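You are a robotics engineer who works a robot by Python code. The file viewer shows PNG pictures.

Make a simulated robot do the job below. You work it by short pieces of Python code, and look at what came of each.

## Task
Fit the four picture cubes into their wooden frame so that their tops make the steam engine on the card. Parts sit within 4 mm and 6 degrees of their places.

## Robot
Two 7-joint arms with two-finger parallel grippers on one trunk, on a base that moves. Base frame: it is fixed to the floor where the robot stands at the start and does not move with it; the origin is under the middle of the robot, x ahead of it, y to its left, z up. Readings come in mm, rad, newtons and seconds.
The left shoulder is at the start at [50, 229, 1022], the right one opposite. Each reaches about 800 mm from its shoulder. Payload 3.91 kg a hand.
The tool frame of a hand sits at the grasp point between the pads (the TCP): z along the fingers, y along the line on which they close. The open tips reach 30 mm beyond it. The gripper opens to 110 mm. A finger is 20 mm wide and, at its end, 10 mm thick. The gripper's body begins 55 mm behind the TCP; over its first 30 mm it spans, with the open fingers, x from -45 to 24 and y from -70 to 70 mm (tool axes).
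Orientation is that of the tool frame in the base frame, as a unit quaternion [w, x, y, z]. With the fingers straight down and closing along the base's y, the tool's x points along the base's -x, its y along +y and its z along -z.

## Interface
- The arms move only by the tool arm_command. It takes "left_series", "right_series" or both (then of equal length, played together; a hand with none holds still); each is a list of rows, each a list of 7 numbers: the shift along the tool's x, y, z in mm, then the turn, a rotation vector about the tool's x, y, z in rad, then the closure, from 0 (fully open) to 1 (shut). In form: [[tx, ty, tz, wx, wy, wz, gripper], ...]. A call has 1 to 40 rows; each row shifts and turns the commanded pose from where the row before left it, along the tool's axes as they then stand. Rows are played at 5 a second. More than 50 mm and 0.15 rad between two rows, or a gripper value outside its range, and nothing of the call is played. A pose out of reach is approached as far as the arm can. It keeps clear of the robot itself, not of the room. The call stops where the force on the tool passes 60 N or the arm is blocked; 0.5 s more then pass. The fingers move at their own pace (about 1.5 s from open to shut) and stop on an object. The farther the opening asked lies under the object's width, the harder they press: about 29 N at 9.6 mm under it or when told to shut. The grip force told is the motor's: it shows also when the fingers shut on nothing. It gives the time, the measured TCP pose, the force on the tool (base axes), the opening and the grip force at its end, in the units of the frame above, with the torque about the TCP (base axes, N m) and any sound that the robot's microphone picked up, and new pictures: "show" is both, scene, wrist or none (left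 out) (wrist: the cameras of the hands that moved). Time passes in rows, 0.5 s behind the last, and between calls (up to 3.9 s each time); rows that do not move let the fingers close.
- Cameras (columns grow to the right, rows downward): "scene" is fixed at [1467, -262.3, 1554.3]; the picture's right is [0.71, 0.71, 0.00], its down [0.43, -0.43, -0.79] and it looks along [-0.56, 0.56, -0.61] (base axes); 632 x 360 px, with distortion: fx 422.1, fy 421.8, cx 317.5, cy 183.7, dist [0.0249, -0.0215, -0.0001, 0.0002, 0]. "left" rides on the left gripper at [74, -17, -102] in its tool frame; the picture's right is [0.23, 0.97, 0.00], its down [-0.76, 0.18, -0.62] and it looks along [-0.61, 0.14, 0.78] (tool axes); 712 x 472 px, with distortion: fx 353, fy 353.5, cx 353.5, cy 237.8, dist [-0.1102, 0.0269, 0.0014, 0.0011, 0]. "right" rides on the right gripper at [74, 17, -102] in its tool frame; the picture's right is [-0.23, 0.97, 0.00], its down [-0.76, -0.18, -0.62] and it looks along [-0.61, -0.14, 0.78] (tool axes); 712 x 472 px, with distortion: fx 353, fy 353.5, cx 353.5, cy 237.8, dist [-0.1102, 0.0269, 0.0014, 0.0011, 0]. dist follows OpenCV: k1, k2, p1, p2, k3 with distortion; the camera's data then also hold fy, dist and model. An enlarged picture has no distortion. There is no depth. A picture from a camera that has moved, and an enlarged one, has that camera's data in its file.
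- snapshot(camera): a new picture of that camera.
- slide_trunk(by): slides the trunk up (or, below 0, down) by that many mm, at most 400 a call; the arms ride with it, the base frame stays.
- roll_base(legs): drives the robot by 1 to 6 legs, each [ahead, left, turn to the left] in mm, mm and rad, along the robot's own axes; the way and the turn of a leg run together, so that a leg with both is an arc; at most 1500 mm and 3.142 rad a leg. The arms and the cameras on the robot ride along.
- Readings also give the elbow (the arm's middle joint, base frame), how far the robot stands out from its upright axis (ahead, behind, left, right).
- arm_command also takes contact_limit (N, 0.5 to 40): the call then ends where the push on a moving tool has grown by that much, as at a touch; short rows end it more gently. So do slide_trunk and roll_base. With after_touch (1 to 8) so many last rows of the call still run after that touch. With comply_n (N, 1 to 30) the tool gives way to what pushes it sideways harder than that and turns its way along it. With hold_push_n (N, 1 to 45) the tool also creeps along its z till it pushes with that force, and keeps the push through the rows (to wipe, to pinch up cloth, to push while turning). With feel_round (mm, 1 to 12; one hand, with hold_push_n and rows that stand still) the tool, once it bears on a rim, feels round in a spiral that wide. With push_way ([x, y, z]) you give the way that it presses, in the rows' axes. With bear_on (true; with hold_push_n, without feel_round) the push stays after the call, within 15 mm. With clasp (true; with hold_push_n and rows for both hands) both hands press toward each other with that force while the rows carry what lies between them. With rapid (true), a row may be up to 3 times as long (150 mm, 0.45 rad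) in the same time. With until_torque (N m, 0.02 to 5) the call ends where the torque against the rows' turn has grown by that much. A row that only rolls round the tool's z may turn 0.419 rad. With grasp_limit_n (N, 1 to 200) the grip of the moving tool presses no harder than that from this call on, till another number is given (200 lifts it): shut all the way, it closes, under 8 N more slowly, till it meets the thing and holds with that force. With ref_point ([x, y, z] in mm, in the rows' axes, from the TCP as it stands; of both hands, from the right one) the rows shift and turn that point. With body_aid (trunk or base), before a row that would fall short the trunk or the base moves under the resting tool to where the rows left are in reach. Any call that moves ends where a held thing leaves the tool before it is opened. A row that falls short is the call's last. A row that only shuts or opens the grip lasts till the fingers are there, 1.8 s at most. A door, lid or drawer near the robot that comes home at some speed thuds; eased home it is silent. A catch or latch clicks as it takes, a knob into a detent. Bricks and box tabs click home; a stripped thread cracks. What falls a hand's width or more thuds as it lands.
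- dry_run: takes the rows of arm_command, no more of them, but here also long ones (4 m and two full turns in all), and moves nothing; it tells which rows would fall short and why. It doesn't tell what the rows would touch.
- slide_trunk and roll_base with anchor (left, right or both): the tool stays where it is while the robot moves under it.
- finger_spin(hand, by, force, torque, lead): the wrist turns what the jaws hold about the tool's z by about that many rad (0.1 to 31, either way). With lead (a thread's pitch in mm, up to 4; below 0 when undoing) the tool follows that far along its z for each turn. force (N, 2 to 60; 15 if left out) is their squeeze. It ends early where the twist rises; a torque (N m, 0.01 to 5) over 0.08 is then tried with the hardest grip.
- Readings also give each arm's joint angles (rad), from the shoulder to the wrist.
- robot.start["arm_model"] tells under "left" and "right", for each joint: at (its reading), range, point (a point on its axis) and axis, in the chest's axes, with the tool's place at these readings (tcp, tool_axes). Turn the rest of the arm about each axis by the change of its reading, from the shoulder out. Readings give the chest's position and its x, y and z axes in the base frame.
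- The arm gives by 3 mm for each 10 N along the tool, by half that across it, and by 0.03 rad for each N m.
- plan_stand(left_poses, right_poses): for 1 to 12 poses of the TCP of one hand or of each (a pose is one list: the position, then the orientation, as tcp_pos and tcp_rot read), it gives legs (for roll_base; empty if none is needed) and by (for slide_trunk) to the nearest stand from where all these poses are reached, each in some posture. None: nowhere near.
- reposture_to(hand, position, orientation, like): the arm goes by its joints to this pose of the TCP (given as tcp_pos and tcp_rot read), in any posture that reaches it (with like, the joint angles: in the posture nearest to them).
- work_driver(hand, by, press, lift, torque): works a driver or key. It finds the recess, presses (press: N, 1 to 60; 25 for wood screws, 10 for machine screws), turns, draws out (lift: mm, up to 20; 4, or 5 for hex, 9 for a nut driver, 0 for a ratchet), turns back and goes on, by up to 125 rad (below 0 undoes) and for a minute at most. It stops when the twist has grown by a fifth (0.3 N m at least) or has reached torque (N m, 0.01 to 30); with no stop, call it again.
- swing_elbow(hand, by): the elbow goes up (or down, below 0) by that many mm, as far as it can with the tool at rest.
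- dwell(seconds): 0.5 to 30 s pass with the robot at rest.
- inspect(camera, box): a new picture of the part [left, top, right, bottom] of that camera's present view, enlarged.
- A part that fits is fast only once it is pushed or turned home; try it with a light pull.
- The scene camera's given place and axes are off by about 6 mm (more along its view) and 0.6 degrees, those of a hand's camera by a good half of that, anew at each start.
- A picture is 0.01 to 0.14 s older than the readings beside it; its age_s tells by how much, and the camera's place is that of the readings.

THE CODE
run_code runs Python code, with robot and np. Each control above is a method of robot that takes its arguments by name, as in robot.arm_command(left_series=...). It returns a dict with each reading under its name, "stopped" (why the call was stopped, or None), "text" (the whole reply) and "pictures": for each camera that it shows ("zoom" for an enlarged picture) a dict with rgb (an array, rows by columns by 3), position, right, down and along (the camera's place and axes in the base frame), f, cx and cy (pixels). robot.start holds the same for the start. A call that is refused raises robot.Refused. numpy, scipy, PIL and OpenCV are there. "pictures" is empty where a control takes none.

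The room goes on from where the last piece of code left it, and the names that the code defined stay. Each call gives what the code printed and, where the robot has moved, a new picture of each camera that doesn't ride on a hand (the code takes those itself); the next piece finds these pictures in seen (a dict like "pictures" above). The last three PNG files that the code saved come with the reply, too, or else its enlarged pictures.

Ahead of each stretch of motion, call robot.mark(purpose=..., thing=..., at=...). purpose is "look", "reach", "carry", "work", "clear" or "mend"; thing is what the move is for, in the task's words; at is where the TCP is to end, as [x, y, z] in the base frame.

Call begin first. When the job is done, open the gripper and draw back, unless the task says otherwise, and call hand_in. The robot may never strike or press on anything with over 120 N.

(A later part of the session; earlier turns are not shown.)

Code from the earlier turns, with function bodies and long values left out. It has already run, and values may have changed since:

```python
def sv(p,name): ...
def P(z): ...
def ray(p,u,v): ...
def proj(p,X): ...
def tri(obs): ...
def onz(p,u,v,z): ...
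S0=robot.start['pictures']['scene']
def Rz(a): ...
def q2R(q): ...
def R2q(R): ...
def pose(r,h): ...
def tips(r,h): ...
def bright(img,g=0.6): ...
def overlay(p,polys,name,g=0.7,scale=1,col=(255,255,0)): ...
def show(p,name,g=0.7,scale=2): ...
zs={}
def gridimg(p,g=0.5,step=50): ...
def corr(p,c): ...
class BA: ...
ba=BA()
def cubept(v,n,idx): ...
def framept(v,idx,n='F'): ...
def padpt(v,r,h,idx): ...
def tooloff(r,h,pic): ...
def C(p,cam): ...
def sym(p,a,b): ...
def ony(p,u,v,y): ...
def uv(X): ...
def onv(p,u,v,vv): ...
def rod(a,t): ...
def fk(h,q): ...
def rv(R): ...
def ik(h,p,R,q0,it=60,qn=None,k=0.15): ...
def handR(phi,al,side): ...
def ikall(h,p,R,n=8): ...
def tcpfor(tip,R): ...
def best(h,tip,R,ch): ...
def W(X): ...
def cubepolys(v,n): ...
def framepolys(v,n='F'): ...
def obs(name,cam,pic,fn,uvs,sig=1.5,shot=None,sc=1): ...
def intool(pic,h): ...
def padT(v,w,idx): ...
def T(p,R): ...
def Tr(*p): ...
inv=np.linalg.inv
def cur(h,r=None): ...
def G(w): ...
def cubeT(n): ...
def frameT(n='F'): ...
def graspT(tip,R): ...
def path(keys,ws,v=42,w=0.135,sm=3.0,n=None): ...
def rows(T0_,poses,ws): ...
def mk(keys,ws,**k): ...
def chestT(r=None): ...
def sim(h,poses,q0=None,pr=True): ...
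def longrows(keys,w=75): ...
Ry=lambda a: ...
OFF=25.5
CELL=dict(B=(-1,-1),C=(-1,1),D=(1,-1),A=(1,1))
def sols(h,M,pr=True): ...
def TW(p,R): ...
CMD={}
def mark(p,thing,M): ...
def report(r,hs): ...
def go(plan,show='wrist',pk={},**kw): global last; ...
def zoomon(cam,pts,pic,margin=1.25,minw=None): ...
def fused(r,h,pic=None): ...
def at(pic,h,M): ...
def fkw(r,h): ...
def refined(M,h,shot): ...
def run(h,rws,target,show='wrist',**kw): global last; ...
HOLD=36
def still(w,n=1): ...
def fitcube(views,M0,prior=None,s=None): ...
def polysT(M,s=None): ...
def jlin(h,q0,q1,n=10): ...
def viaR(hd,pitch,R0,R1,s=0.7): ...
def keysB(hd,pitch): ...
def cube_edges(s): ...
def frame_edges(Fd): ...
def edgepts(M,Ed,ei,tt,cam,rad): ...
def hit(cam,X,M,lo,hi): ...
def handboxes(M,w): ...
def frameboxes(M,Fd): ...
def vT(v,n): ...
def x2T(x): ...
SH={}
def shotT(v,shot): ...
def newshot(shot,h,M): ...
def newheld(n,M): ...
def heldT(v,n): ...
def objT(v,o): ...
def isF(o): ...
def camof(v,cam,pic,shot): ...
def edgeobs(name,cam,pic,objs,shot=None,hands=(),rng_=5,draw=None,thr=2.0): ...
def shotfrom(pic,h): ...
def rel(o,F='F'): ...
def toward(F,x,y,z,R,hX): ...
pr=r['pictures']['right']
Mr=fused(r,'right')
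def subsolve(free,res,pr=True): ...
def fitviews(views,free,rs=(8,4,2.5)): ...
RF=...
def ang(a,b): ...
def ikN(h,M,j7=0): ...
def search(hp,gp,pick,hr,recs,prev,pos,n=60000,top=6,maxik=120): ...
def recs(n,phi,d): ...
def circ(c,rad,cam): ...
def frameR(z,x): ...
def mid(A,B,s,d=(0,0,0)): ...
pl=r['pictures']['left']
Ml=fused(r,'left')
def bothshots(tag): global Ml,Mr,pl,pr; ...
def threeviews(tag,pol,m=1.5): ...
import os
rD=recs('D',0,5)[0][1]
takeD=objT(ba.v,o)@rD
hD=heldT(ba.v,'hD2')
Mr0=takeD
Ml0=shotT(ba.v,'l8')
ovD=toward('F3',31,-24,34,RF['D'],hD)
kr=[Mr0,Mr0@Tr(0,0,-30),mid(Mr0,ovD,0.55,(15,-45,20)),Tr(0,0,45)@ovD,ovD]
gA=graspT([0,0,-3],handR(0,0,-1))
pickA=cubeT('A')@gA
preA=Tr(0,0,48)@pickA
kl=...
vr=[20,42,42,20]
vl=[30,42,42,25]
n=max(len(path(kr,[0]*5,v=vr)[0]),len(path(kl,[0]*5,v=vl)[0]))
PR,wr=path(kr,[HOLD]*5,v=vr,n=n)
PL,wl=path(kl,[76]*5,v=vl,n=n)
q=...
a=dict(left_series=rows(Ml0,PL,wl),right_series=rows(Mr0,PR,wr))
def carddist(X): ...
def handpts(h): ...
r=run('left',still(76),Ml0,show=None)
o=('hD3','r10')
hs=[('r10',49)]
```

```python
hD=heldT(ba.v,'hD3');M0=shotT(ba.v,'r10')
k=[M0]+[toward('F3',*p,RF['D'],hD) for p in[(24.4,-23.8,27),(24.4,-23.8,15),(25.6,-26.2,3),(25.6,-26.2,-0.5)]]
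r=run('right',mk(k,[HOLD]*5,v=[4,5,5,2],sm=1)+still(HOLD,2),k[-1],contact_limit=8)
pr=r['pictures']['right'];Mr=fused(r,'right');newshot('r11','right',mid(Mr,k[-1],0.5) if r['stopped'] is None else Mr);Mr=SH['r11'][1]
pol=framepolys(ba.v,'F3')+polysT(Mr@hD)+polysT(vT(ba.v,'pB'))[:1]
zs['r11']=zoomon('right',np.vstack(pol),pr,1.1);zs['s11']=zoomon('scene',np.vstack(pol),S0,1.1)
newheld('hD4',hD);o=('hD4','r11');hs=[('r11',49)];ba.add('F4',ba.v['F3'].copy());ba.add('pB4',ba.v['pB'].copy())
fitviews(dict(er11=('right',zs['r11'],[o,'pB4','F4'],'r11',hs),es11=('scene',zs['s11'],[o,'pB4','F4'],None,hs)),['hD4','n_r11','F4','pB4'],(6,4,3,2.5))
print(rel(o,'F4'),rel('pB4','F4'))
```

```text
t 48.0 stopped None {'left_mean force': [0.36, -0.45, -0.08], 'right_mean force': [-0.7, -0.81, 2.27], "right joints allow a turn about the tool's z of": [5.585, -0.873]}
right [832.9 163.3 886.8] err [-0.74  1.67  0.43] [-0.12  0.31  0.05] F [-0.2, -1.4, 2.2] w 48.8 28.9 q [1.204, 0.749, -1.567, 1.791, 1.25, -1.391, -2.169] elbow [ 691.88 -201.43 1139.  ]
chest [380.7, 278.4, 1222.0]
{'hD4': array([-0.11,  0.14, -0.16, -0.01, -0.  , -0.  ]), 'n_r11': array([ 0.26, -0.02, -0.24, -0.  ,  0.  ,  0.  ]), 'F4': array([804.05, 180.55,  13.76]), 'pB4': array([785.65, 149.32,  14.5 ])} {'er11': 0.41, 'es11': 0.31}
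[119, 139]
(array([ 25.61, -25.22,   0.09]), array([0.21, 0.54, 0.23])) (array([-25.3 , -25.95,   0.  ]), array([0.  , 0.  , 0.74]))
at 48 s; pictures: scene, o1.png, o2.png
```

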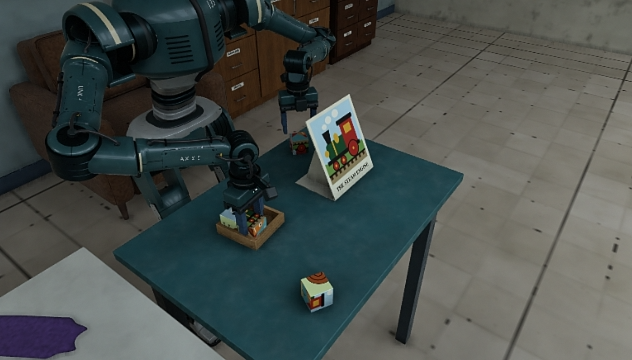

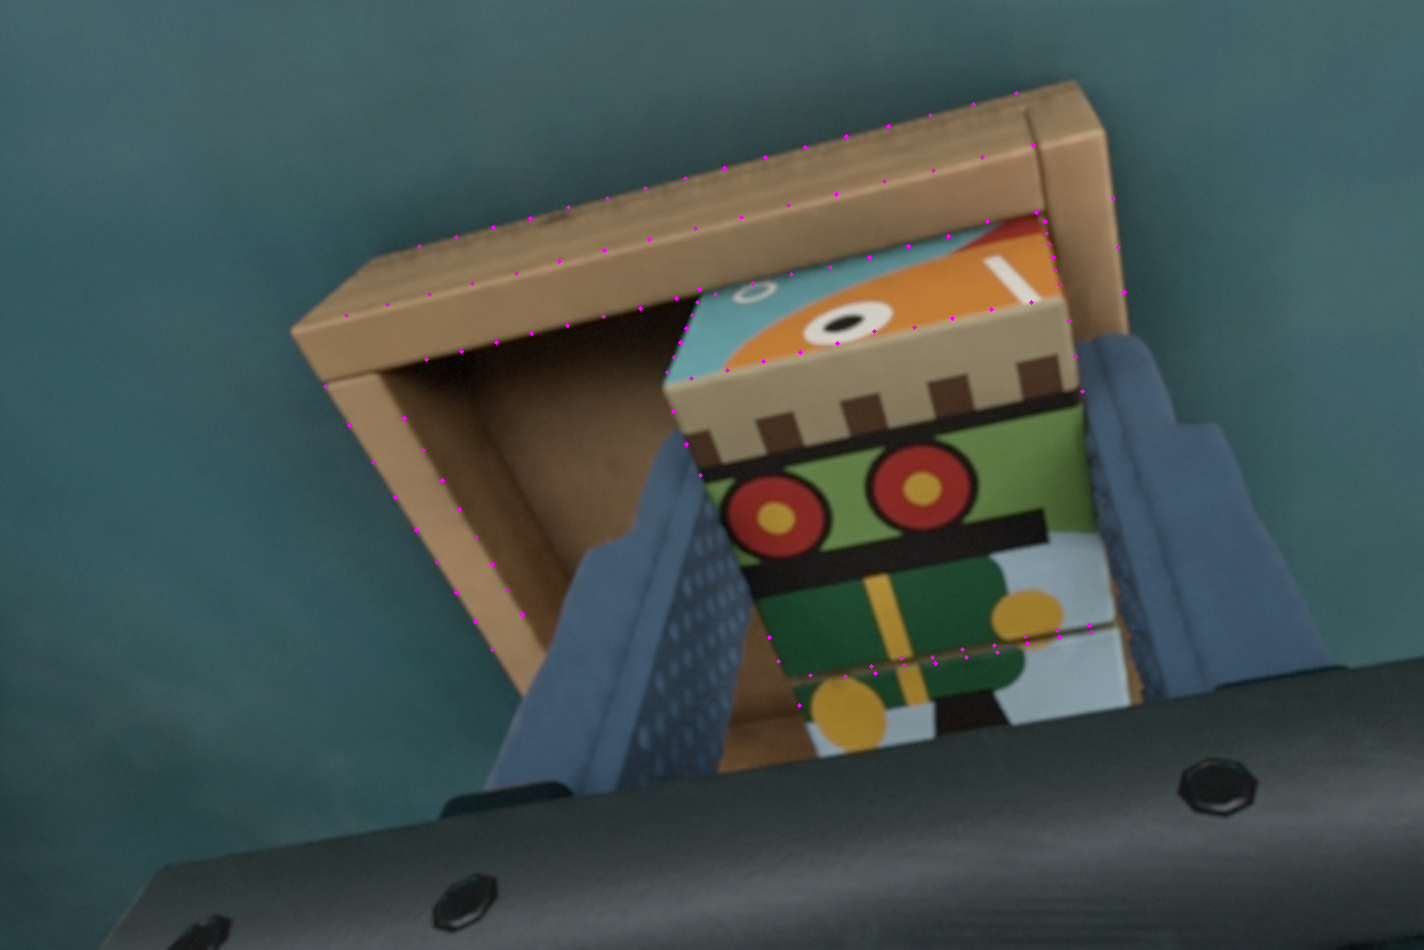

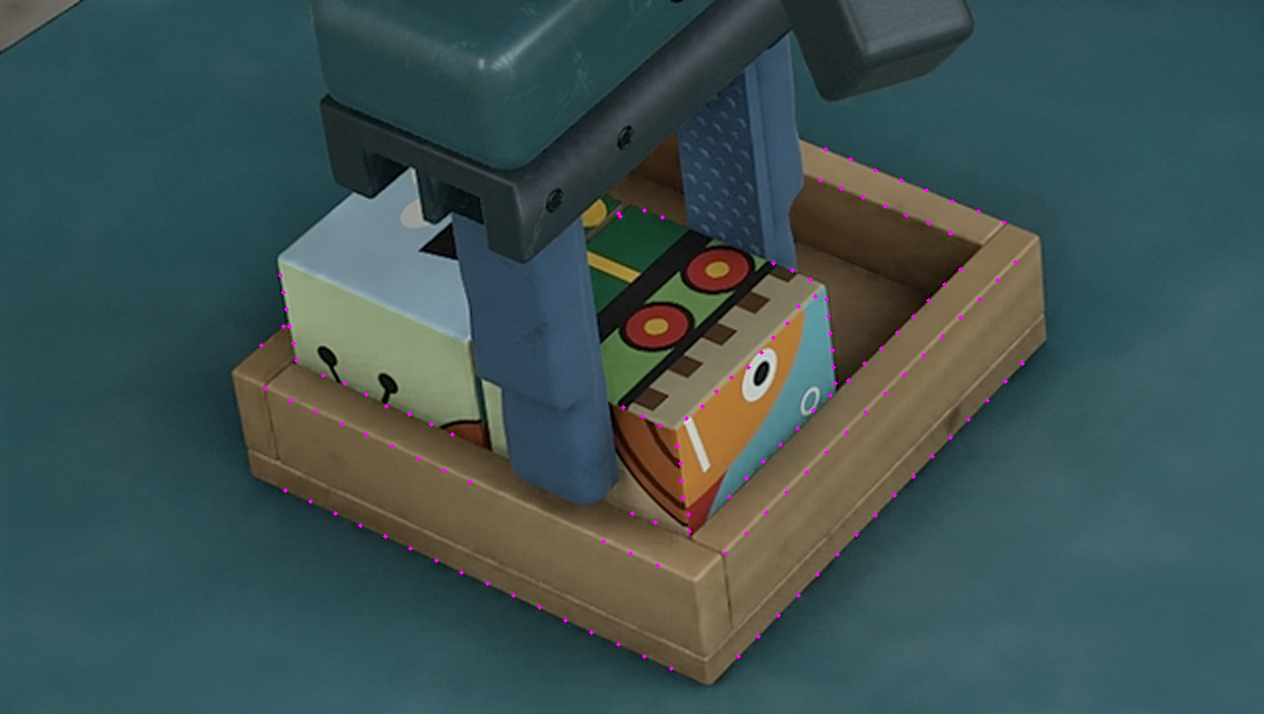

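```python
def recs(n,phi,d,F):
    return [(s,inv(T([0,0,0],RF[n]))@graspT([0,0,d],handR(phi,0,s)),frameT(F)@Tr(CELL[n][0]*OFF,CELL[n][1]*OFF,0)@graspT([0,0,d],handR(phi,0,s))) for s in(1,-1)]
_,rA,plA=recs('A',90,5,'F4')[1]
pickA=cubeT('A')@gA
HA=T(W([765,175,1075]),frameR([-0.1,-0.82,-0.56],[-0.15,0.57,-0.8])@gA[:3,:3].T)
giveA=HA@gA;waitA=HA@rA@Tr(0,0,-70)
Mr0=shotT(ba.v,'r11');Ml0=shotT(ba.v,'l10')
kr=[Mr0,Tr(0,0,50)@Mr0,waitA]
q=sim('right',path(kr,[70]*3)[0]);rest=[waitA,HA@rA,Tr(0,0,80)@plA,plA];sim('right',path(rest,[70]*4)[0],q)
print(robot.dry_run(right_series=longrows(kr+rest[1:]))['text'])
kl=[pickA,Tr(0,0,45)@pickA,T(W([700,375,1010]),mid(pickA,giveA,0.45)[:3,:3]),T(W([725,290,1085]),mid(pickA,giveA,0.85)[:3,:3]),giveA]
q=sim('left',path([Ml0,pickA],[0,0])[0]);PL=path(kl,[0]*5,v=[25,42,42,30])[0]
for i in range(0,len(PL),2): q=sim('left',PL[i:i+2],q)
print(robot.dry_run(left_series=longrows([Ml0,pickA])+mk(kl,[HOLD]*5,v=[25,42,42,30]))['text'])
def handgap(Ml,Mr,wl=50,wr=76):
    def cloud(h,M,w):
        sg=-1 if h=='left' else 1;out=[]
        for _,lo,hi in handboxes(M,w)[2:]+[(M,[58,17*sg-18,-128],[100,17*sg+18,-85])]:
            g=np.stack(np.meshgrid(*[np.linspace(a,b,6) for a,b in zip(lo,hi)]),-1).reshape(-1,3);out.append(g@M[:3,:3].T+M[:3,3])
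        return np.vstack(out)
    from scipy.spatial import cKDTree
    return cKDTree(cloud('left',Ml,wl)).query(cloud('right',Mr,wr))[0].min()
print(handgap(giveA,HA@rA))
```

```text
right 10 q [ 1.39  0.89 -1.03  2.03  2.03 -1.47 -1.9 ] margin 0.48 err 0.0 card 138 low 128 elbow [ 673.63 -233.39 1193.8 ]
right 18 q [ 1.2   0.62 -1.56  1.77  1.23 -1.43 -0.5 ] margin 0.40 err 0.0 card 91 low 123 elbow [ 711.97 -168.01 1127.19]
every row is in reach
left 5 q [ 0.67  1.   -1.25  2.33  0.92 -1.55  0.59] margin 0.11 err 0.0 card 57 low 107 elbow [ 582.42  704.16 1081.83]
left 2 q [ 0.73  1.01 -1.27  2.36  0.97 -1.56  0.61] margin 0.16 err 0.0 card 58 low 111 elbow [ 588.25  706.74 1091.86]
left 2 q [ 0.83  1.06 -1.24  2.43  1.1  -1.54  0.58] margin 0.08 err 0.0 card 63 low 138 elbow [ 592.45  714.58 1113.16]
left 2 q [ 0.9   1.13 -1.17  2.49  1.26 -1.4   0.43] margin 0.02 err 0.0 card 67 low 173 elbow [ 585.75  726.01 1135.9 ]
left 2 q [ 0.95  1.16 -1.09  2.49  1.44 -1.25  0.24] margin 0.01 err 0.0 card 65 low 202 elbow [ 583.72  730.32 1147.62]
left 2 q [ 0.98  1.09 -1.02  2.44  1.6  -1.15  0.07] margin 0.04 err 0.0 card 67 low 229 elbow [ 602.5   719.83 1141.99]
left 2 q [ 1.    0.94 -0.99  2.35  1.67 -1.09 -0.07] margin 0.11 err 0.0 card 62 low 243 elbow [ 635.52  693.5  1124.35]
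left 2 q [ 1.01  0.75 -1.01  2.21  1.65 -1.06 -0.14] margin 0.23 err 0.0 card 55 low 241 elbow [ 671.68  652.26 1103.8 ]
left 2 q [ 1.01  0.63 -1.03  2.12  1.64 -1.05 -0.19] margin 0.36 err 0.0 card 53 low 236 elbow [ 690.19  622.92 1092.51]
left 1 q [ 1.01  0.61 -1.02  2.1   1.63 -1.05 -0.2 ] margin 0.41 err 0.0 card 57 low 236 elbow [ 692.44  618.2  1090.37]
every row is in reach
41.309684094652425
at 48 s; pictures: scene
```

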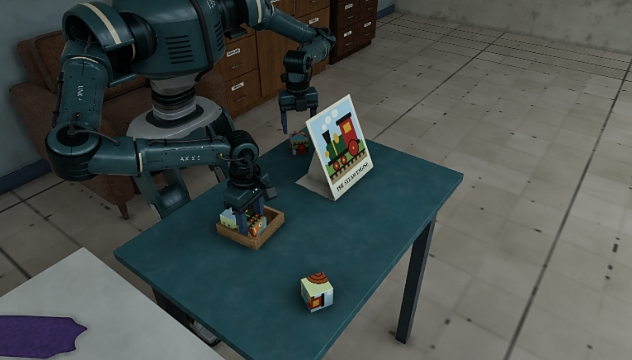

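```python
gA=graspT([-4,0,0],handR(0,0,-1));pickA=cubeT('A')@gA;giveA=HA@gA
kl=[pickA,Tr(0,0,35)@pickA,T(W([703,340,975]),mid(pickA,giveA,0.3)[:3,:3]),T(W([728,245,1055]),mid(pickA,giveA,0.72)[:3,:3]),giveA];vl=[25,42,42,30]
q=sim('left',path([Ml0,pickA],[0,0])[0]);sim('left',path(kl,[0]*5,v=vl)[0],q)
LL=longrows([Ml0]+kl,HOLD)+still(HOLD);RR=longrows(kr,70);RR=RR+still(70,len(LL)-len(RR)-1)+longrows([waitA,HA@rA],70)
tx=robot.dry_run(left_series=LL,right_series=RR)['text'];print(tx,handgap(giveA,HA@rA))
def both(kl,wl,vl,kr,wr,vr,sm=3):
    n=max(len(path(kr,wr,v=vr,sm=sm)[0]),len(path(kl,wl,v=vl,sm=sm)[0]))
    return dict(left_series=mk(kl,wl,v=vl,n=n,sm=sm),right_series=mk(kr,wr,v=vr,n=n,sm=sm))
if tx.startswith('every'):
    mark('clear','picture cube with the small wheels',kr[1])
    r=run('right',still(70),Mr0,show=None)
    mark('reach','picture cube with the big wheel',pickA)
    last=robot.arm_command(**both([Ml0,pickA],[76,76],20,kr,[70]*3,[25,42]));CMD['left']=pickA;CMD['right']=waitA;report(last,['left','right'])
    if last['stopped'] is None:
        r=run('left',still(HOLD),pickA)
        pl=r['pictures']['left'];Ml=fused(r,'left')
        zs['l12']=zoomon('left',np.vstack(cubepolys(ba.v,'A')),pl,1.5)
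        overlay(C(at(zs['l12'],'left',Ml),'left'),polysT(Ml@inv(gA)),'o1.png',scale=1)
```

```text
left 5 q [ 0.66  1.01 -1.24  2.34  0.93 -1.55  0.59] margin 0.11 err 0.0 card 60 low 110 elbow [ 579.79  706.85 1084.5 ]
left 14 q [ 1.01  0.63 -1.03  2.11  1.65 -1.04 -0.22] margin 0.06 err 0.0 card 46 low 114 elbow [ 689.89  623.87 1093.22]
every row is in reach 45.71093960968191
t 48.8 stopped None {'left_mean force': [0.09, 0.08, -0.06], 'right_mean force': [0.22, -0.49, 1.02], "right joints allow a turn about the tool's z of": [5.585, -0.873]}
right [832.2 162.  886.3] err [-1.66  0.19 -0.48] [-0.06  0.16 -0.07] F [0.0, -0.6, -0.2] w 70.4 0.1 q [1.203, 0.749, -1.567, 1.791, 1.25, -1.389, -2.169] elbow [ 690.74 -199.45 1136.4 ]
chest [380.9, 278.4, 1222.0]
t 51.4 stopped None {"left joints allow a turn about the tool's z of": [3.665, -2.793], "right joints allow a turn about the tool's z of": [5.585, -1.222]}
left [622.8 516.5 875.4] err [-1.57 -0.08 -0.35] [ 0.    0.   -0.28] F [0.4, -0.2, 0.1] w 76.7 0.0 q [0.475, 0.976, -1.031, 2.347, 0.883, -1.639, 0.513] elbow [ 559.73  702.22 1056.3 ]
right [ 756.1  221.8 1158.3] err [-1.99  1.88 -1.5 ] [-0.25 -0.26 -0.21] F [0.7, -0.5, 0.0] w 70.4 0.0 q [1.447, 0.899, -1.11, 2.033, 2.051, -1.431, -1.904] elbow [ 671.15 -238.66 1205.2 ]
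chest [381.2, 278.2, 1221.8]
t 52.4 stopped None {'left_mean force': [0.04, -0.18, 0.05], 'right_mean force': [-0.02, 0.02, -0.37], "left joints allow a turn about the tool's z of": [3.665, -2.793]}
left [622.9 516.6 875.3] err [-1.47  0.02 -0.45] [ 0.    0.   -0.28] F [0.1, -0.1, 0.0] w 49.1 28.8 q [0.475, 0.976, -1.031, 2.347, 0.883, -1.639, 0.513] elbow [ 559.73  702.22 1056.3 ]
chest [381.2, 278.3, 1221.8]
at 52 s; pictures: scene, o1.png
```

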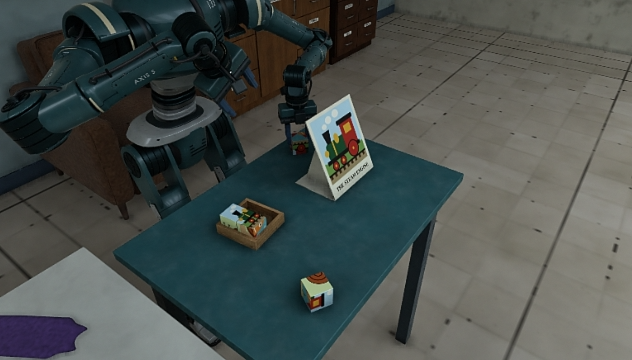

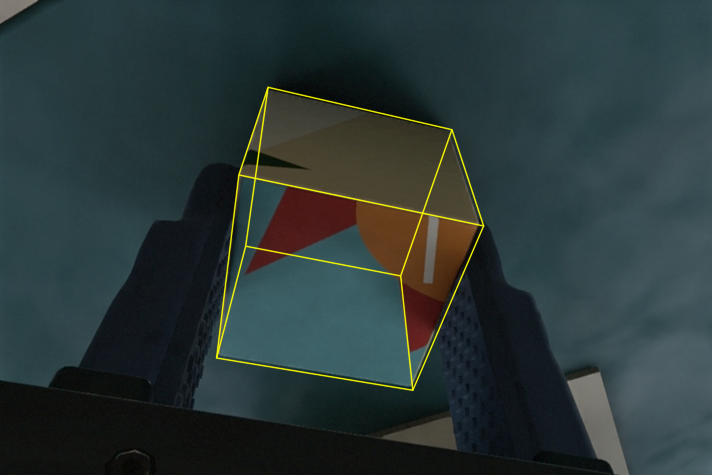

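```python
rw=mk(kl,[HOLD]*5,v=vl);tx=robot.dry_run(left_series=rw)['text'];print(tx)
if tx.startswith('every'):
    mark('carry','picture cube with the big wheel',giveA)
    r=run('left',rw,giveA)
    bothshots('13');threeviews('13',polysT(Ml@inv(gA)))
```

```text
every row is in reach
t 55.8 stopped None {"left joints allow a turn about the tool's z of": [2.793, -3.142]}
left [ 732.3  306.4 1089.8] err [-0.65  2.33  1.2 ] [-0.23 -0.03 -0.14] F [0.3, -0.4, -0.5] w 49.1 29.4 q [0.761, 0.469, -0.726, 2.11, 1.508, -1.321, -0.223] elbow [ 671.22  580.18 1027.2 ]
chest [381.3, 278.3, 1221.8]
at 56 s; pictures: scene, o1.png, o2.png, o3.png
```

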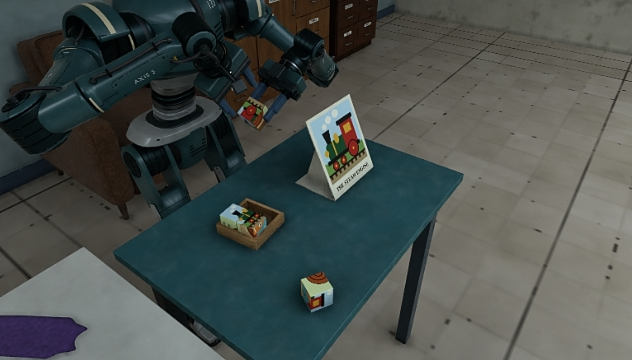

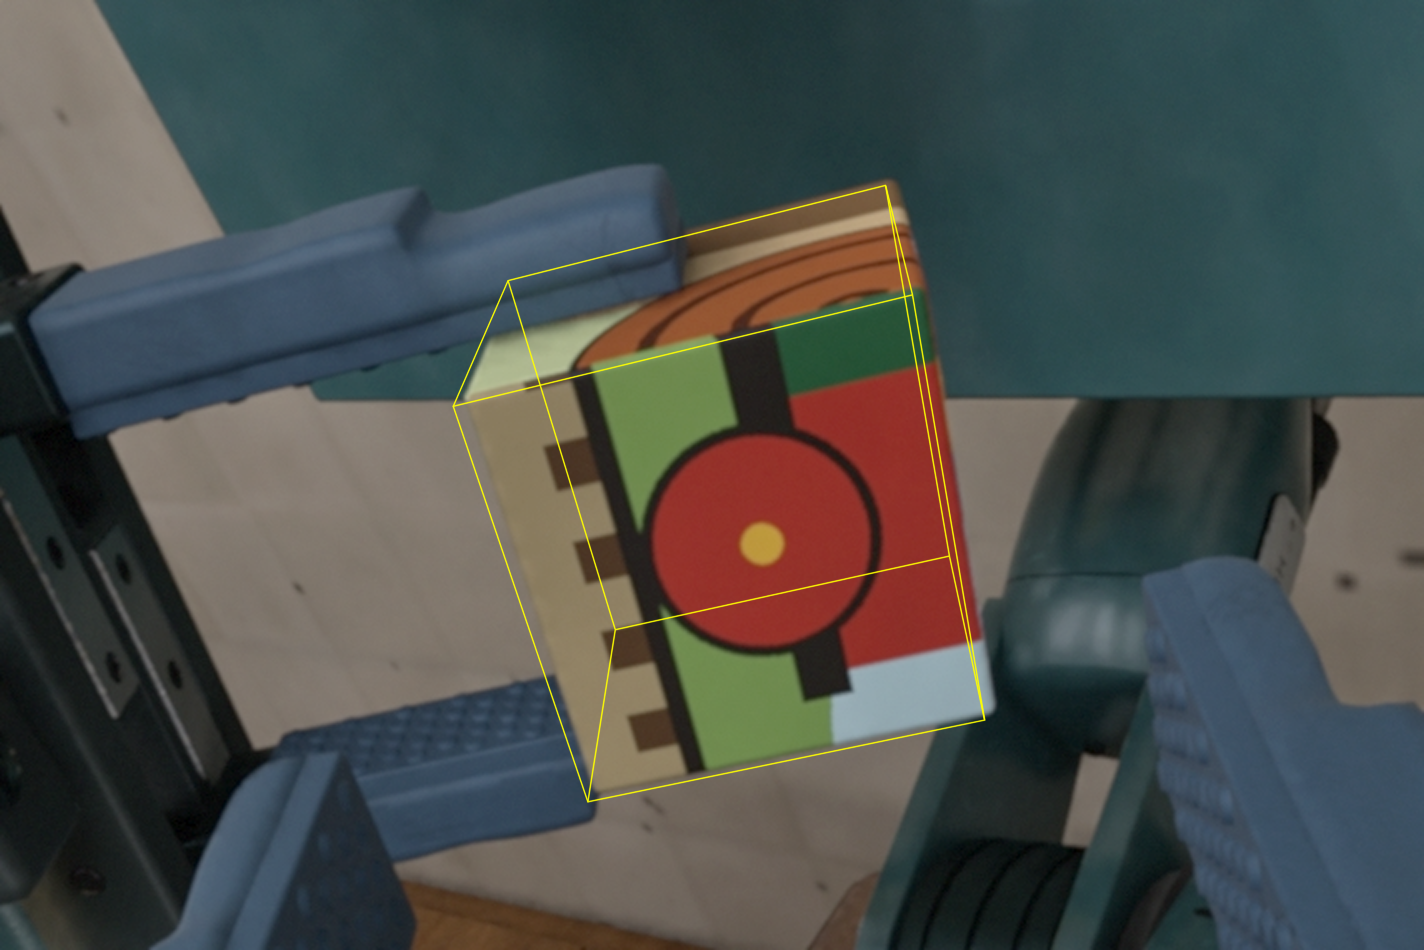

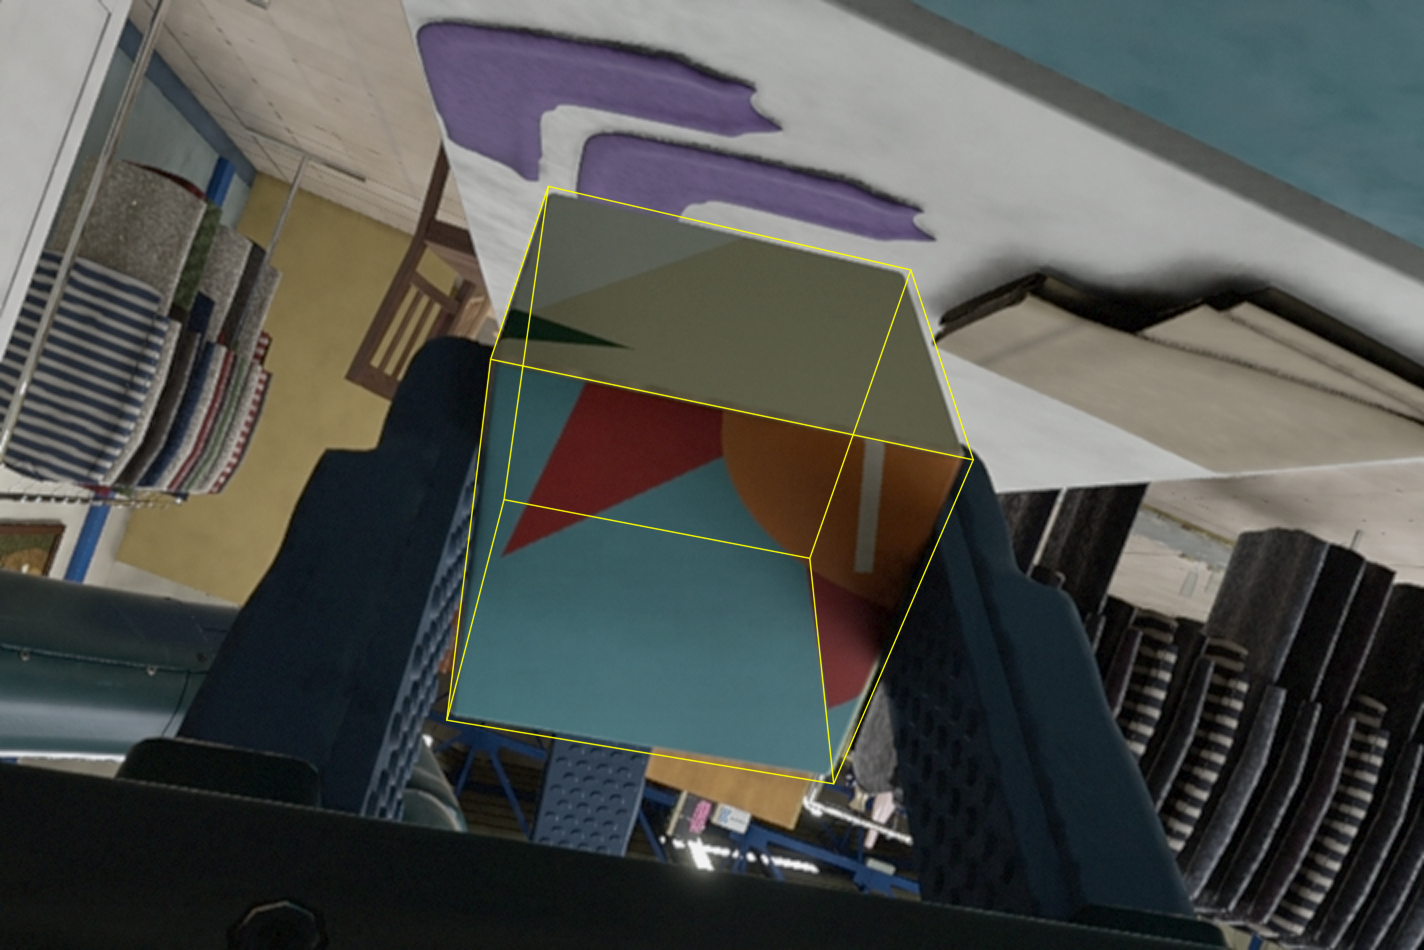

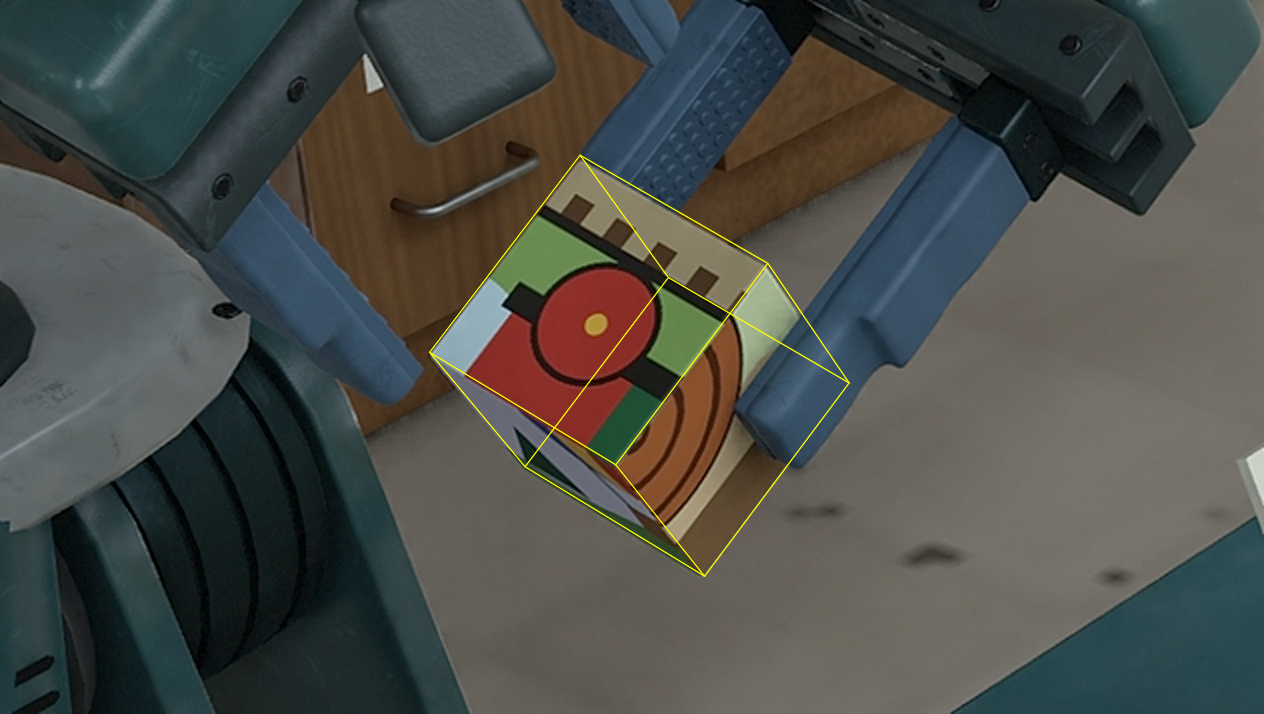

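```python
newheld('hA',inv(gA));o=('hA','l13');hs=[('l13',49.5),('r13',70.4)]
def ptobs(name,cam,pic,shot,o,idx,uvs,sig=2):
    meta={k:x for k,x in P(pic).items() if k!='rgb'};uvs=(np.array(uvs,float)+.5)/2-.5
    def fn(v):
        M=objT(v,o);return (proj(camof(v,cam,meta,shot),np.array(idx)*24.6@M[:3,:3].T+M[:3,3])-uvs)/sig
    ba.res[name]=fn
allidx=np.array([(x,y,z) for x in(-1,1) for y in(-1,1) for z in(-1,1)])
def nearidx(cam,pic,shot,o,uvs):
    M=objT(ba.v,o);pc=camof(ba.v,cam,pic,shot);X=allidx*24.8@M[:3,:3].T+M[:3,3];q=proj(pc,X)*2
    return [allidx[np.argmin(np.linalg.norm(q-u,axis=1))] for u in uvs]
u_=[(462,400),(897,178),(996,712),(926,287)]
ptobs('tmp','right',zs['r13'],'r13',o,nearidx('right',zs['r13'],'r13',o,u_),u_);subsolve(['n_r13'],['tmp']);ba.res.pop('tmp')
fitviews(dict(er13=('right',zs['r13'],[o],'r13',hs),el13=('left',zs['l13'],[o],'l13',hs),es13=('scene',zs['s13'],[o],None,hs)),['hA','n_l13','n_r13'],(6,4,2.5))
for f_ in('o1.png','o2.png','o3.png'): os.remove(f_)
M0=shotT(ba.v,'r13');takeA=objT(ba.v,o)@rA
D_=inv(M0)@takeA;print(D_[:3,3],np.degrees(rv(D_[:3,:3])))
rw=mk([M0,takeA@Tr(0,0,-25),takeA],[70,70,70],v=20,sm=2)
tx=robot.dry_run(right_series=rw)['text'];print(tx)
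if tx.startswith('every') and np.abs(D_[:2,3]).max()<6 and ang(M0,takeA)<0.04:
    mark('reach','picture cube with the big wheel',takeA)
    r=run('right',rw+still(70)+still(HOLD),takeA)
    print(r['left_wrist_force'],r['left_gripper_width'],r['right_ft_torque'])
    bothshots('14');zs['r14']=zoomon('right',np.vstack(polysT(Mr@inv(rA))),pr,1.5)
    overlay(C(at(zs['r14'],'right',Mr),'right'),polysT(Mr@inv(rA)),'o1.png',scale=1)
```

```text
{'n_r13': array([-1.11,  0.48,  0.72, -0.  , -0.  , -0.  ])} {'tmp': 0.79}
{'hA': array([ 0.85, -0.09, -1.43, -0.  , -0.  ,  0.01]), 'n_l13': array([ 0.75,  0.5 , -0.27, -0.  ,  0.  ,  0.  ]), 'n_r13': array([-0.42,  0.31,  0.23, -0.  , -0.  , -0.  ])} {'er13': 0.46, 'el13': 0.3, 'es13': 0.35}
[58, 57, 77]
[-0.56 -1.66 66.99] [-0.09 -0.49  0.2 ]
every row is in reach
t 58.2 stopped None {'left_mean force': [0.08, 0.68, 0.06], 'right_mean force': [0.14, -0.68, -0.19], "right joints allow a turn about the tool's z of": [5.585, -1.222]}
right [ 742.   257.9 1105.6] err [ 0.08 -0.95  0.86] [-0.19  0.3  -0.17] F [0.5, 0.0, 0.1] w 49.0 29.2 q [1.368, 0.822, -1.208, 2.089, 1.908, -1.302, -1.843] elbow [ 687.68 -218.11 1183.3 ]
chest [380.9, 277.1, 1222.4]
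[-0.5, 0.7, 0.8] 49.1 [-0.1, -0.01, 0.0]
at 58 s; pictures: scene, o1.png
```

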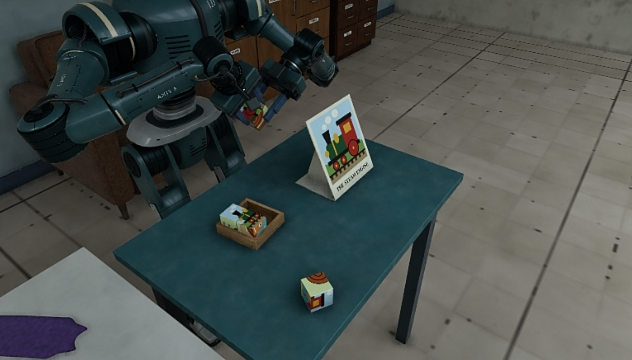

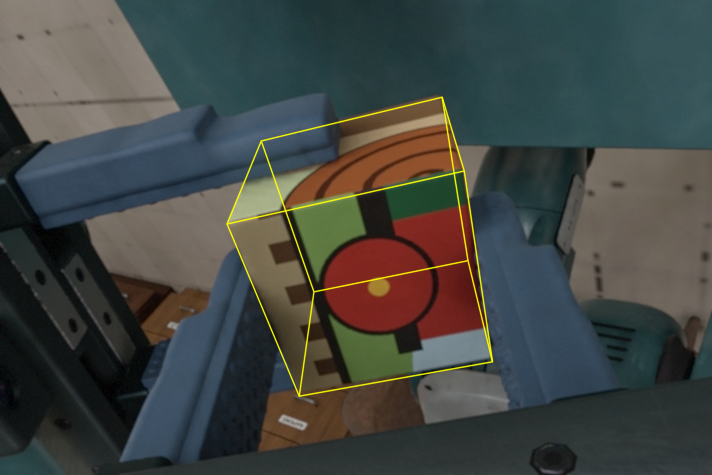

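```python
newheld('hA2',inv(rA))
ba.add('F5',ba.v['F4'].copy());ba.add('pB5',ba.v['pB4'].copy());ba.add('pD5',[*(frameT('F4')@[25.5,-25.3,0,1])[:2],14.0])
zs['s14']=zoomon('scene',np.vstack(framepolys(ba.v,'F4')+polysT(vT(ba.v,'pB'))),S0,1.15)
fitviews(dict(es14=('scene',zs['s14'],['pB5','pD5','F5']),er14=('right',zs['r14'],[('hA2','r14')],'r14',[('r14',49),('l14',49.5)])),['hA2','pB5','pD5','F5'],(4,2.5,2));os.remove('o2.png')
print(rel('pB5','F5'),rel('pD5','F5'))
hA=heldT(ba.v,'hA2')
Mr0=takeA;Ml0=shotT(ba.v,'l13')
ovA=toward('F5',23.5,31.5,34,RF['A'],hA)
gC=graspT([0,0,-3],handR(0,-35,1));pickC=cubeT('C')@gC
_,rC,plC=recs('C',0,15.5,'F5')[1]
HC=T(W([885,130,1075]),frameR([0.27,0.95,-0.12],[-0.1,0.1,0.99])@gC[:3,:3].T)
giveC=HC@gC;waitC=HC@rC@Tr(0,0,-65)
print(uv(waitC[:3,3]),uv(waitC[:3,2]),uv(waitC[:3,0]))
away=Ml0[:3,2]
kr=[Mr0,Tr(*(away*25))@Mr0,mid(Mr0,ovA,0.55,(5,-20,25)),Tr(0,0,45)@ovA,ovA];vr=[12,42,42,20]
kl=[Ml0,Ml0@Tr(0,0,-50),mid(Ml0,waitC,0.45,(0,35,35)),waitC];vl=[30,42,42]
n=max(len(path(kr,[0]*5,v=vr)[0]),len(path(kl,[0]*4,v=vl)[0]))
PR,wr=path(kr,[HOLD]*5,v=vr,n=n);PL,wl=path(kl,[72]*4,v=vl,n=n)
qr=sim('right',PR);ql=sim('left',PL)
def handgap2(Ml,Mr,wl=72,wr=50):
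    def cloud(h,M,w):
        sg=-1 if h=='left' else 1;out=[]
        for _,lo,hi in handboxes(M,w)+[(M,[58,17*sg-18,-128],[100,17*sg+18,-85]),(M,[-42,-42,-235],[42,42,-125])]:
            g=np.stack(np.meshgrid(*[np.linspace(a,b,7) for a,b in zip(lo,hi)]),-1).reshape(-1,3);out.append(g@M[:3,:3].T+M[:3,3])
        return np.vstack(out)
    from scipy.spatial import cKDTree
    return cKDTree(cloud('left',Ml,wl)).query(cloud('right',Mr,wr))[0].min()
print([int(handgap2(a_,b_)) for a_,b_ in zip(PL,PR)])
a=dict(left_series=rows(Ml0,PL,wl),right_series=rows(Mr0,PR,wr))
print(n,robot.dry_run(**a)['text'])
restR=[ovA,Tr(0,0,30)@ovA,Tr(0,0,30)@pickC@Tr(0,0,-45),pickC,Tr(0,0,60)@pickC,giveC,giveC,giveC@Tr(0,0,-120),giveC@Tr(0,0,-200),giveC@Tr(0,0,-200)]
restL=[waitC]*6+[HC@rC]*2+[Tr(0,0,80)@plC,plC]
sim('right',path(restR[:6],[0]*6)[0],qr);sim('left',path(restL,[0]*10)[0],ql)
print(robot.dry_run(left_series=a['left_series']+longrows(restL),right_series=a['right_series']+longrows(restR))['text'])
```

```text
{'hA2': array([ 0.01,  0.84, -0.03,  0.01,  0.  , -0.  ]), 'pB5': array([785.16, 149.53,  14.24]), 'pD5': array([834.99, 161.97,  13.98]), 'F5': array([803.84, 180.66,  13.74])} {'es14': 0.31, 'er14': 0.37}
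[242, 46]
(array([-25.54, -25.81,   0.  ]), array([0. , 0. , 0.5])) (array([ 25.82, -25.56,   0.  ]), array([0.  , 0.  , 0.24]))
[ 894.39  204.   1156.52] [-0.09 -0.67 -0.74] [-0.96  0.26 -0.12]
right 19 q [ 1.28  0.62 -1.56  1.82  1.3  -1.48 -0.45] margin 0.39 err 0.0 card 107 low 156 elbow [ 718.86 -168.4  1145.87]
left 19 q [ 1.38  0.4  -1.06  1.53  1.8  -1.39  0.78] margin 0.39 err 0.0 card 56 low 237 elbow [ 753.03  557.9  1177.45]
[23, 23, 21, 26, 44, 58, 55, 57, 58, 63, 54, 44, 33, 21, 10, 4, 3, 2, 4]
19 every row is in reach
right 31 q [ 1.06  1.11 -1.35  1.9  -0.27  0.5  -1.79] margin 0.47 err 0.0 card 122 low 97 elbow [ 604.05 -274.37 1150.1 ]
left 13 q [ 1.25 -0.14 -1.64  1.33  1.27 -1.47  1.6 ] margin 0.26 err 0.0 card 47 low 133 elbow [ 752.41  388.62 1124.6 ]
every row is in reach
at 58 s; pictures: scene, o1.png
```

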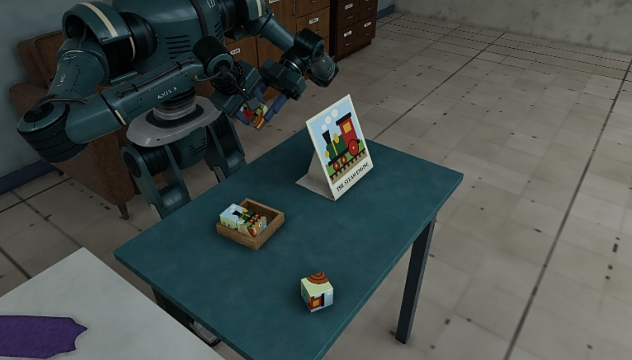

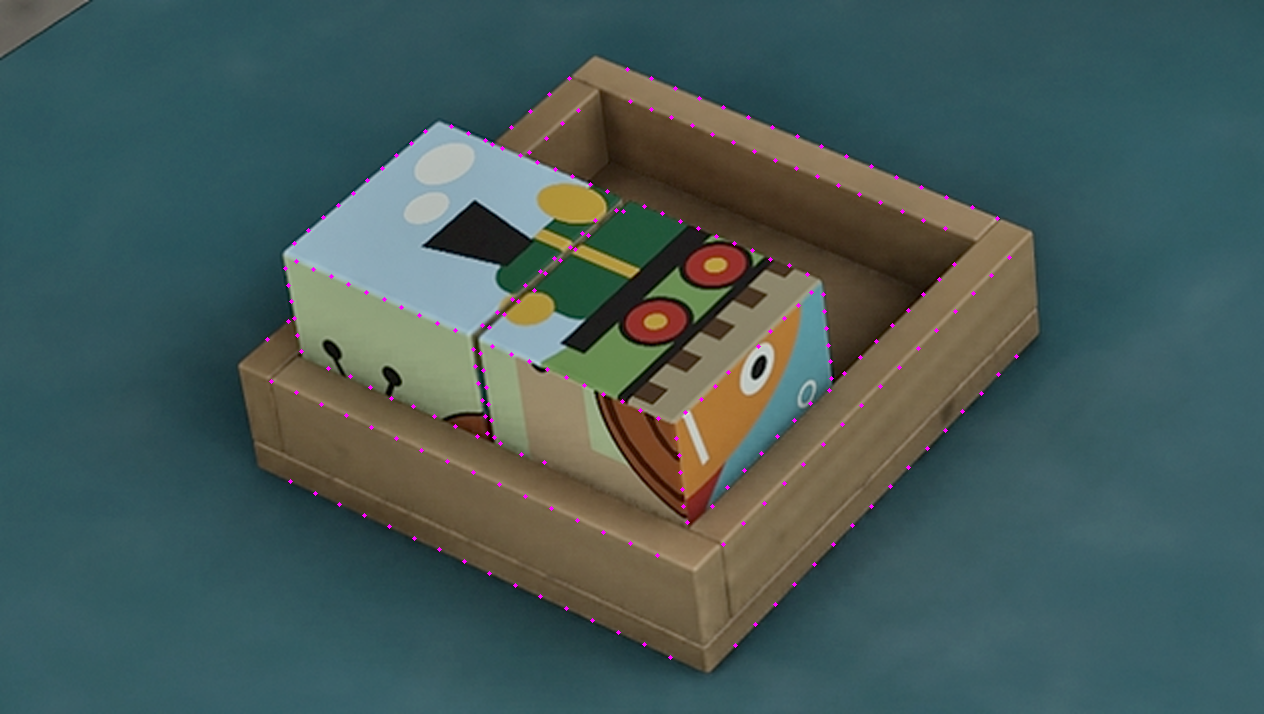

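```python
HC=T(W([905,205,1130]),frameR([0.27,0.95,-0.12],[-0.1,0.1,0.99])@gC[:3,:3].T)
giveC=HC@gC;waitC=HC@rC@Tr(0,0,-65)
kl=[Ml0,Ml0@Tr(0,0,-55),mid(Ml0,waitC,0.5,(-10,20,25)),waitC];vl=[25,42,42]
n=max(len(path(kr,[0]*5,v=vr)[0]),len(path(kl,[0]*4,v=vl)[0]))
PR,wr=path(kr,[HOLD]*5,v=vr,n=n);PL,wl=path(kl,[72]*4,v=vl,n=n)
qr=sim('right',PR);ql=sim('left',PL)
gaps=[int(handgap2(a_,b_)) for a_,b_ in zip(PL,PR)];print(gaps)
restR=[ovA,Tr(0,0,30)@ovA,Tr(0,0,30)@pickC@Tr(0,0,-45),pickC,Tr(0,0,60)@pickC,giveC,giveC,giveC@Tr(0,0,-120),giveC@Tr(0,0,-200),giveC@Tr(0,0,-200)]
restL=[waitC]*6+[HC@rC]*2+[Tr(0,0,80)@plC,plC]
print([int(handgap2(waitC,b_)) for b_ in path(restR[:6],[0]*6)[0]])
a=dict(left_series=rows(Ml0,PL,wl),right_series=rows(Mr0,PR,wr))
tx=robot.dry_run(**a)['text'];print(tx)
print(robot.dry_run(left_series=a['left_series']+longrows(restL),right_series=a['right_series']+longrows(restR))['text'])
if tx.startswith('every') and min(gaps[5:])>40:
    mark('clear','picture cube with the big wheel',kl[1])
    r=run('left',still(72),Ml0,show=None);print(r['right_gripper_width'])
    if r['left_gripper_width']>66 and r['right_gripper_width']>46:
        mark('carry','picture cube with the big wheel',toward('F5',25.8,25.8,0,RF['A'],hA))
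        last=robot.arm_command(**a,show='wrist');CMD['left']=waitC;CMD['right']=ovA;report(last,['left','right'])
        bothshots('15');Mr=mid(Mr,ovA,0.4);newshot('r15','right',Mr)
        pol=framepolys(ba.v,'F5')[:2]+polysT(Mr@hA)+polysT(vT(ba.v,'pB5'))[:1]+polysT(vT(ba.v,'pD5'))[:1]
        zs['r15']=zoomon('right',np.vstack(pol),pr,1.1);overlay(C(at(zs['r15'],'right',Mr),'right'),pol,'o1.png',scale=2)
        zs['s15']=zoomon('scene',np.vstack(pol+framepolys(ba.v,'F5')),S0,1.1);overlay(C(zs['s15'],'scene'),pol,'o2.png',scale=2)
```

```text
right 19 q [ 1.28  0.62 -1.56  1.82  1.3  -1.48 -0.45] margin 0.39 err 0.0 card 107 low 156 elbow [ 718.86 -168.4  1145.87]
left 19 q [ 1.48  0.52 -0.99  1.44  1.93 -1.54  0.68] margin 0.39 err 0.0 card 55 low 236 elbow [ 741.99  590.78 1207.49]
[23, 23, 21, 25, 46, 65, 66, 67, 75, 87, 86, 82, 77, 71, 68, 74, 85, 94, 97]
[93, 86, 79, 74, 75, 80, 89, 100, 114, 131, 154, 175, 183, 177, 163, 155, 153, 159, 166, 158, 155, 153, 144, 137, 130, 117, 103, 91, 84, 78, 76]
every row is in reach
every row is in reach
t 58.7 stopped None {'left_mean force': [0.0, 0.26, 0.27], 'right_mean force': [0.12, -0.43, -0.32], "left joints allow a turn about the tool's z of": [2.793, -3.142]}
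left [ 732.3  306.5 1089.8] err [-0.19  0.04 -0.18] [-0.03 -0.01  0.14] F [-0.8, 0.9, 0.4] w 72.2 0.0 q [0.759, 0.469, -0.728, 2.114, 1.506, -1.319, -0.222] elbow [ 668.86  577.68 1029.5 ]
chest [380.9, 277.1, 1222.4]
49.0
t 63.0 stopped None {"left joints allow a turn about the tool's z of": [3.665, -2.269], "right joints allow a turn about the tool's z of": [3.491, -2.443]}
left [ 869.   400.2 1211.8] err [ 0.85 -0.15  0.28] [0.06 0.15 0.14] F [-0.2, -0.3, 0.1] w 72.2 0.0 q [1.337, 0.401, -0.731, 1.431, 1.738, -1.712, 0.728] elbow [ 747.18  564.35 1170.1 ]
right [818.6 217.7 922.4] err [-0.46  0.07 -0.11] [ 0.27  0.54 -0.06] F [-0.3, 0.0, 0.0] w 49.0 28.7 q [1.309, 0.618, -1.597, 1.815, 1.328, -1.449, -0.452] elbow [ 724.14 -169.3  1152.8 ]
chest [380.9, 277.1, 1221.9]
at 63 s; pictures: scene, o1.png, o2.png
```

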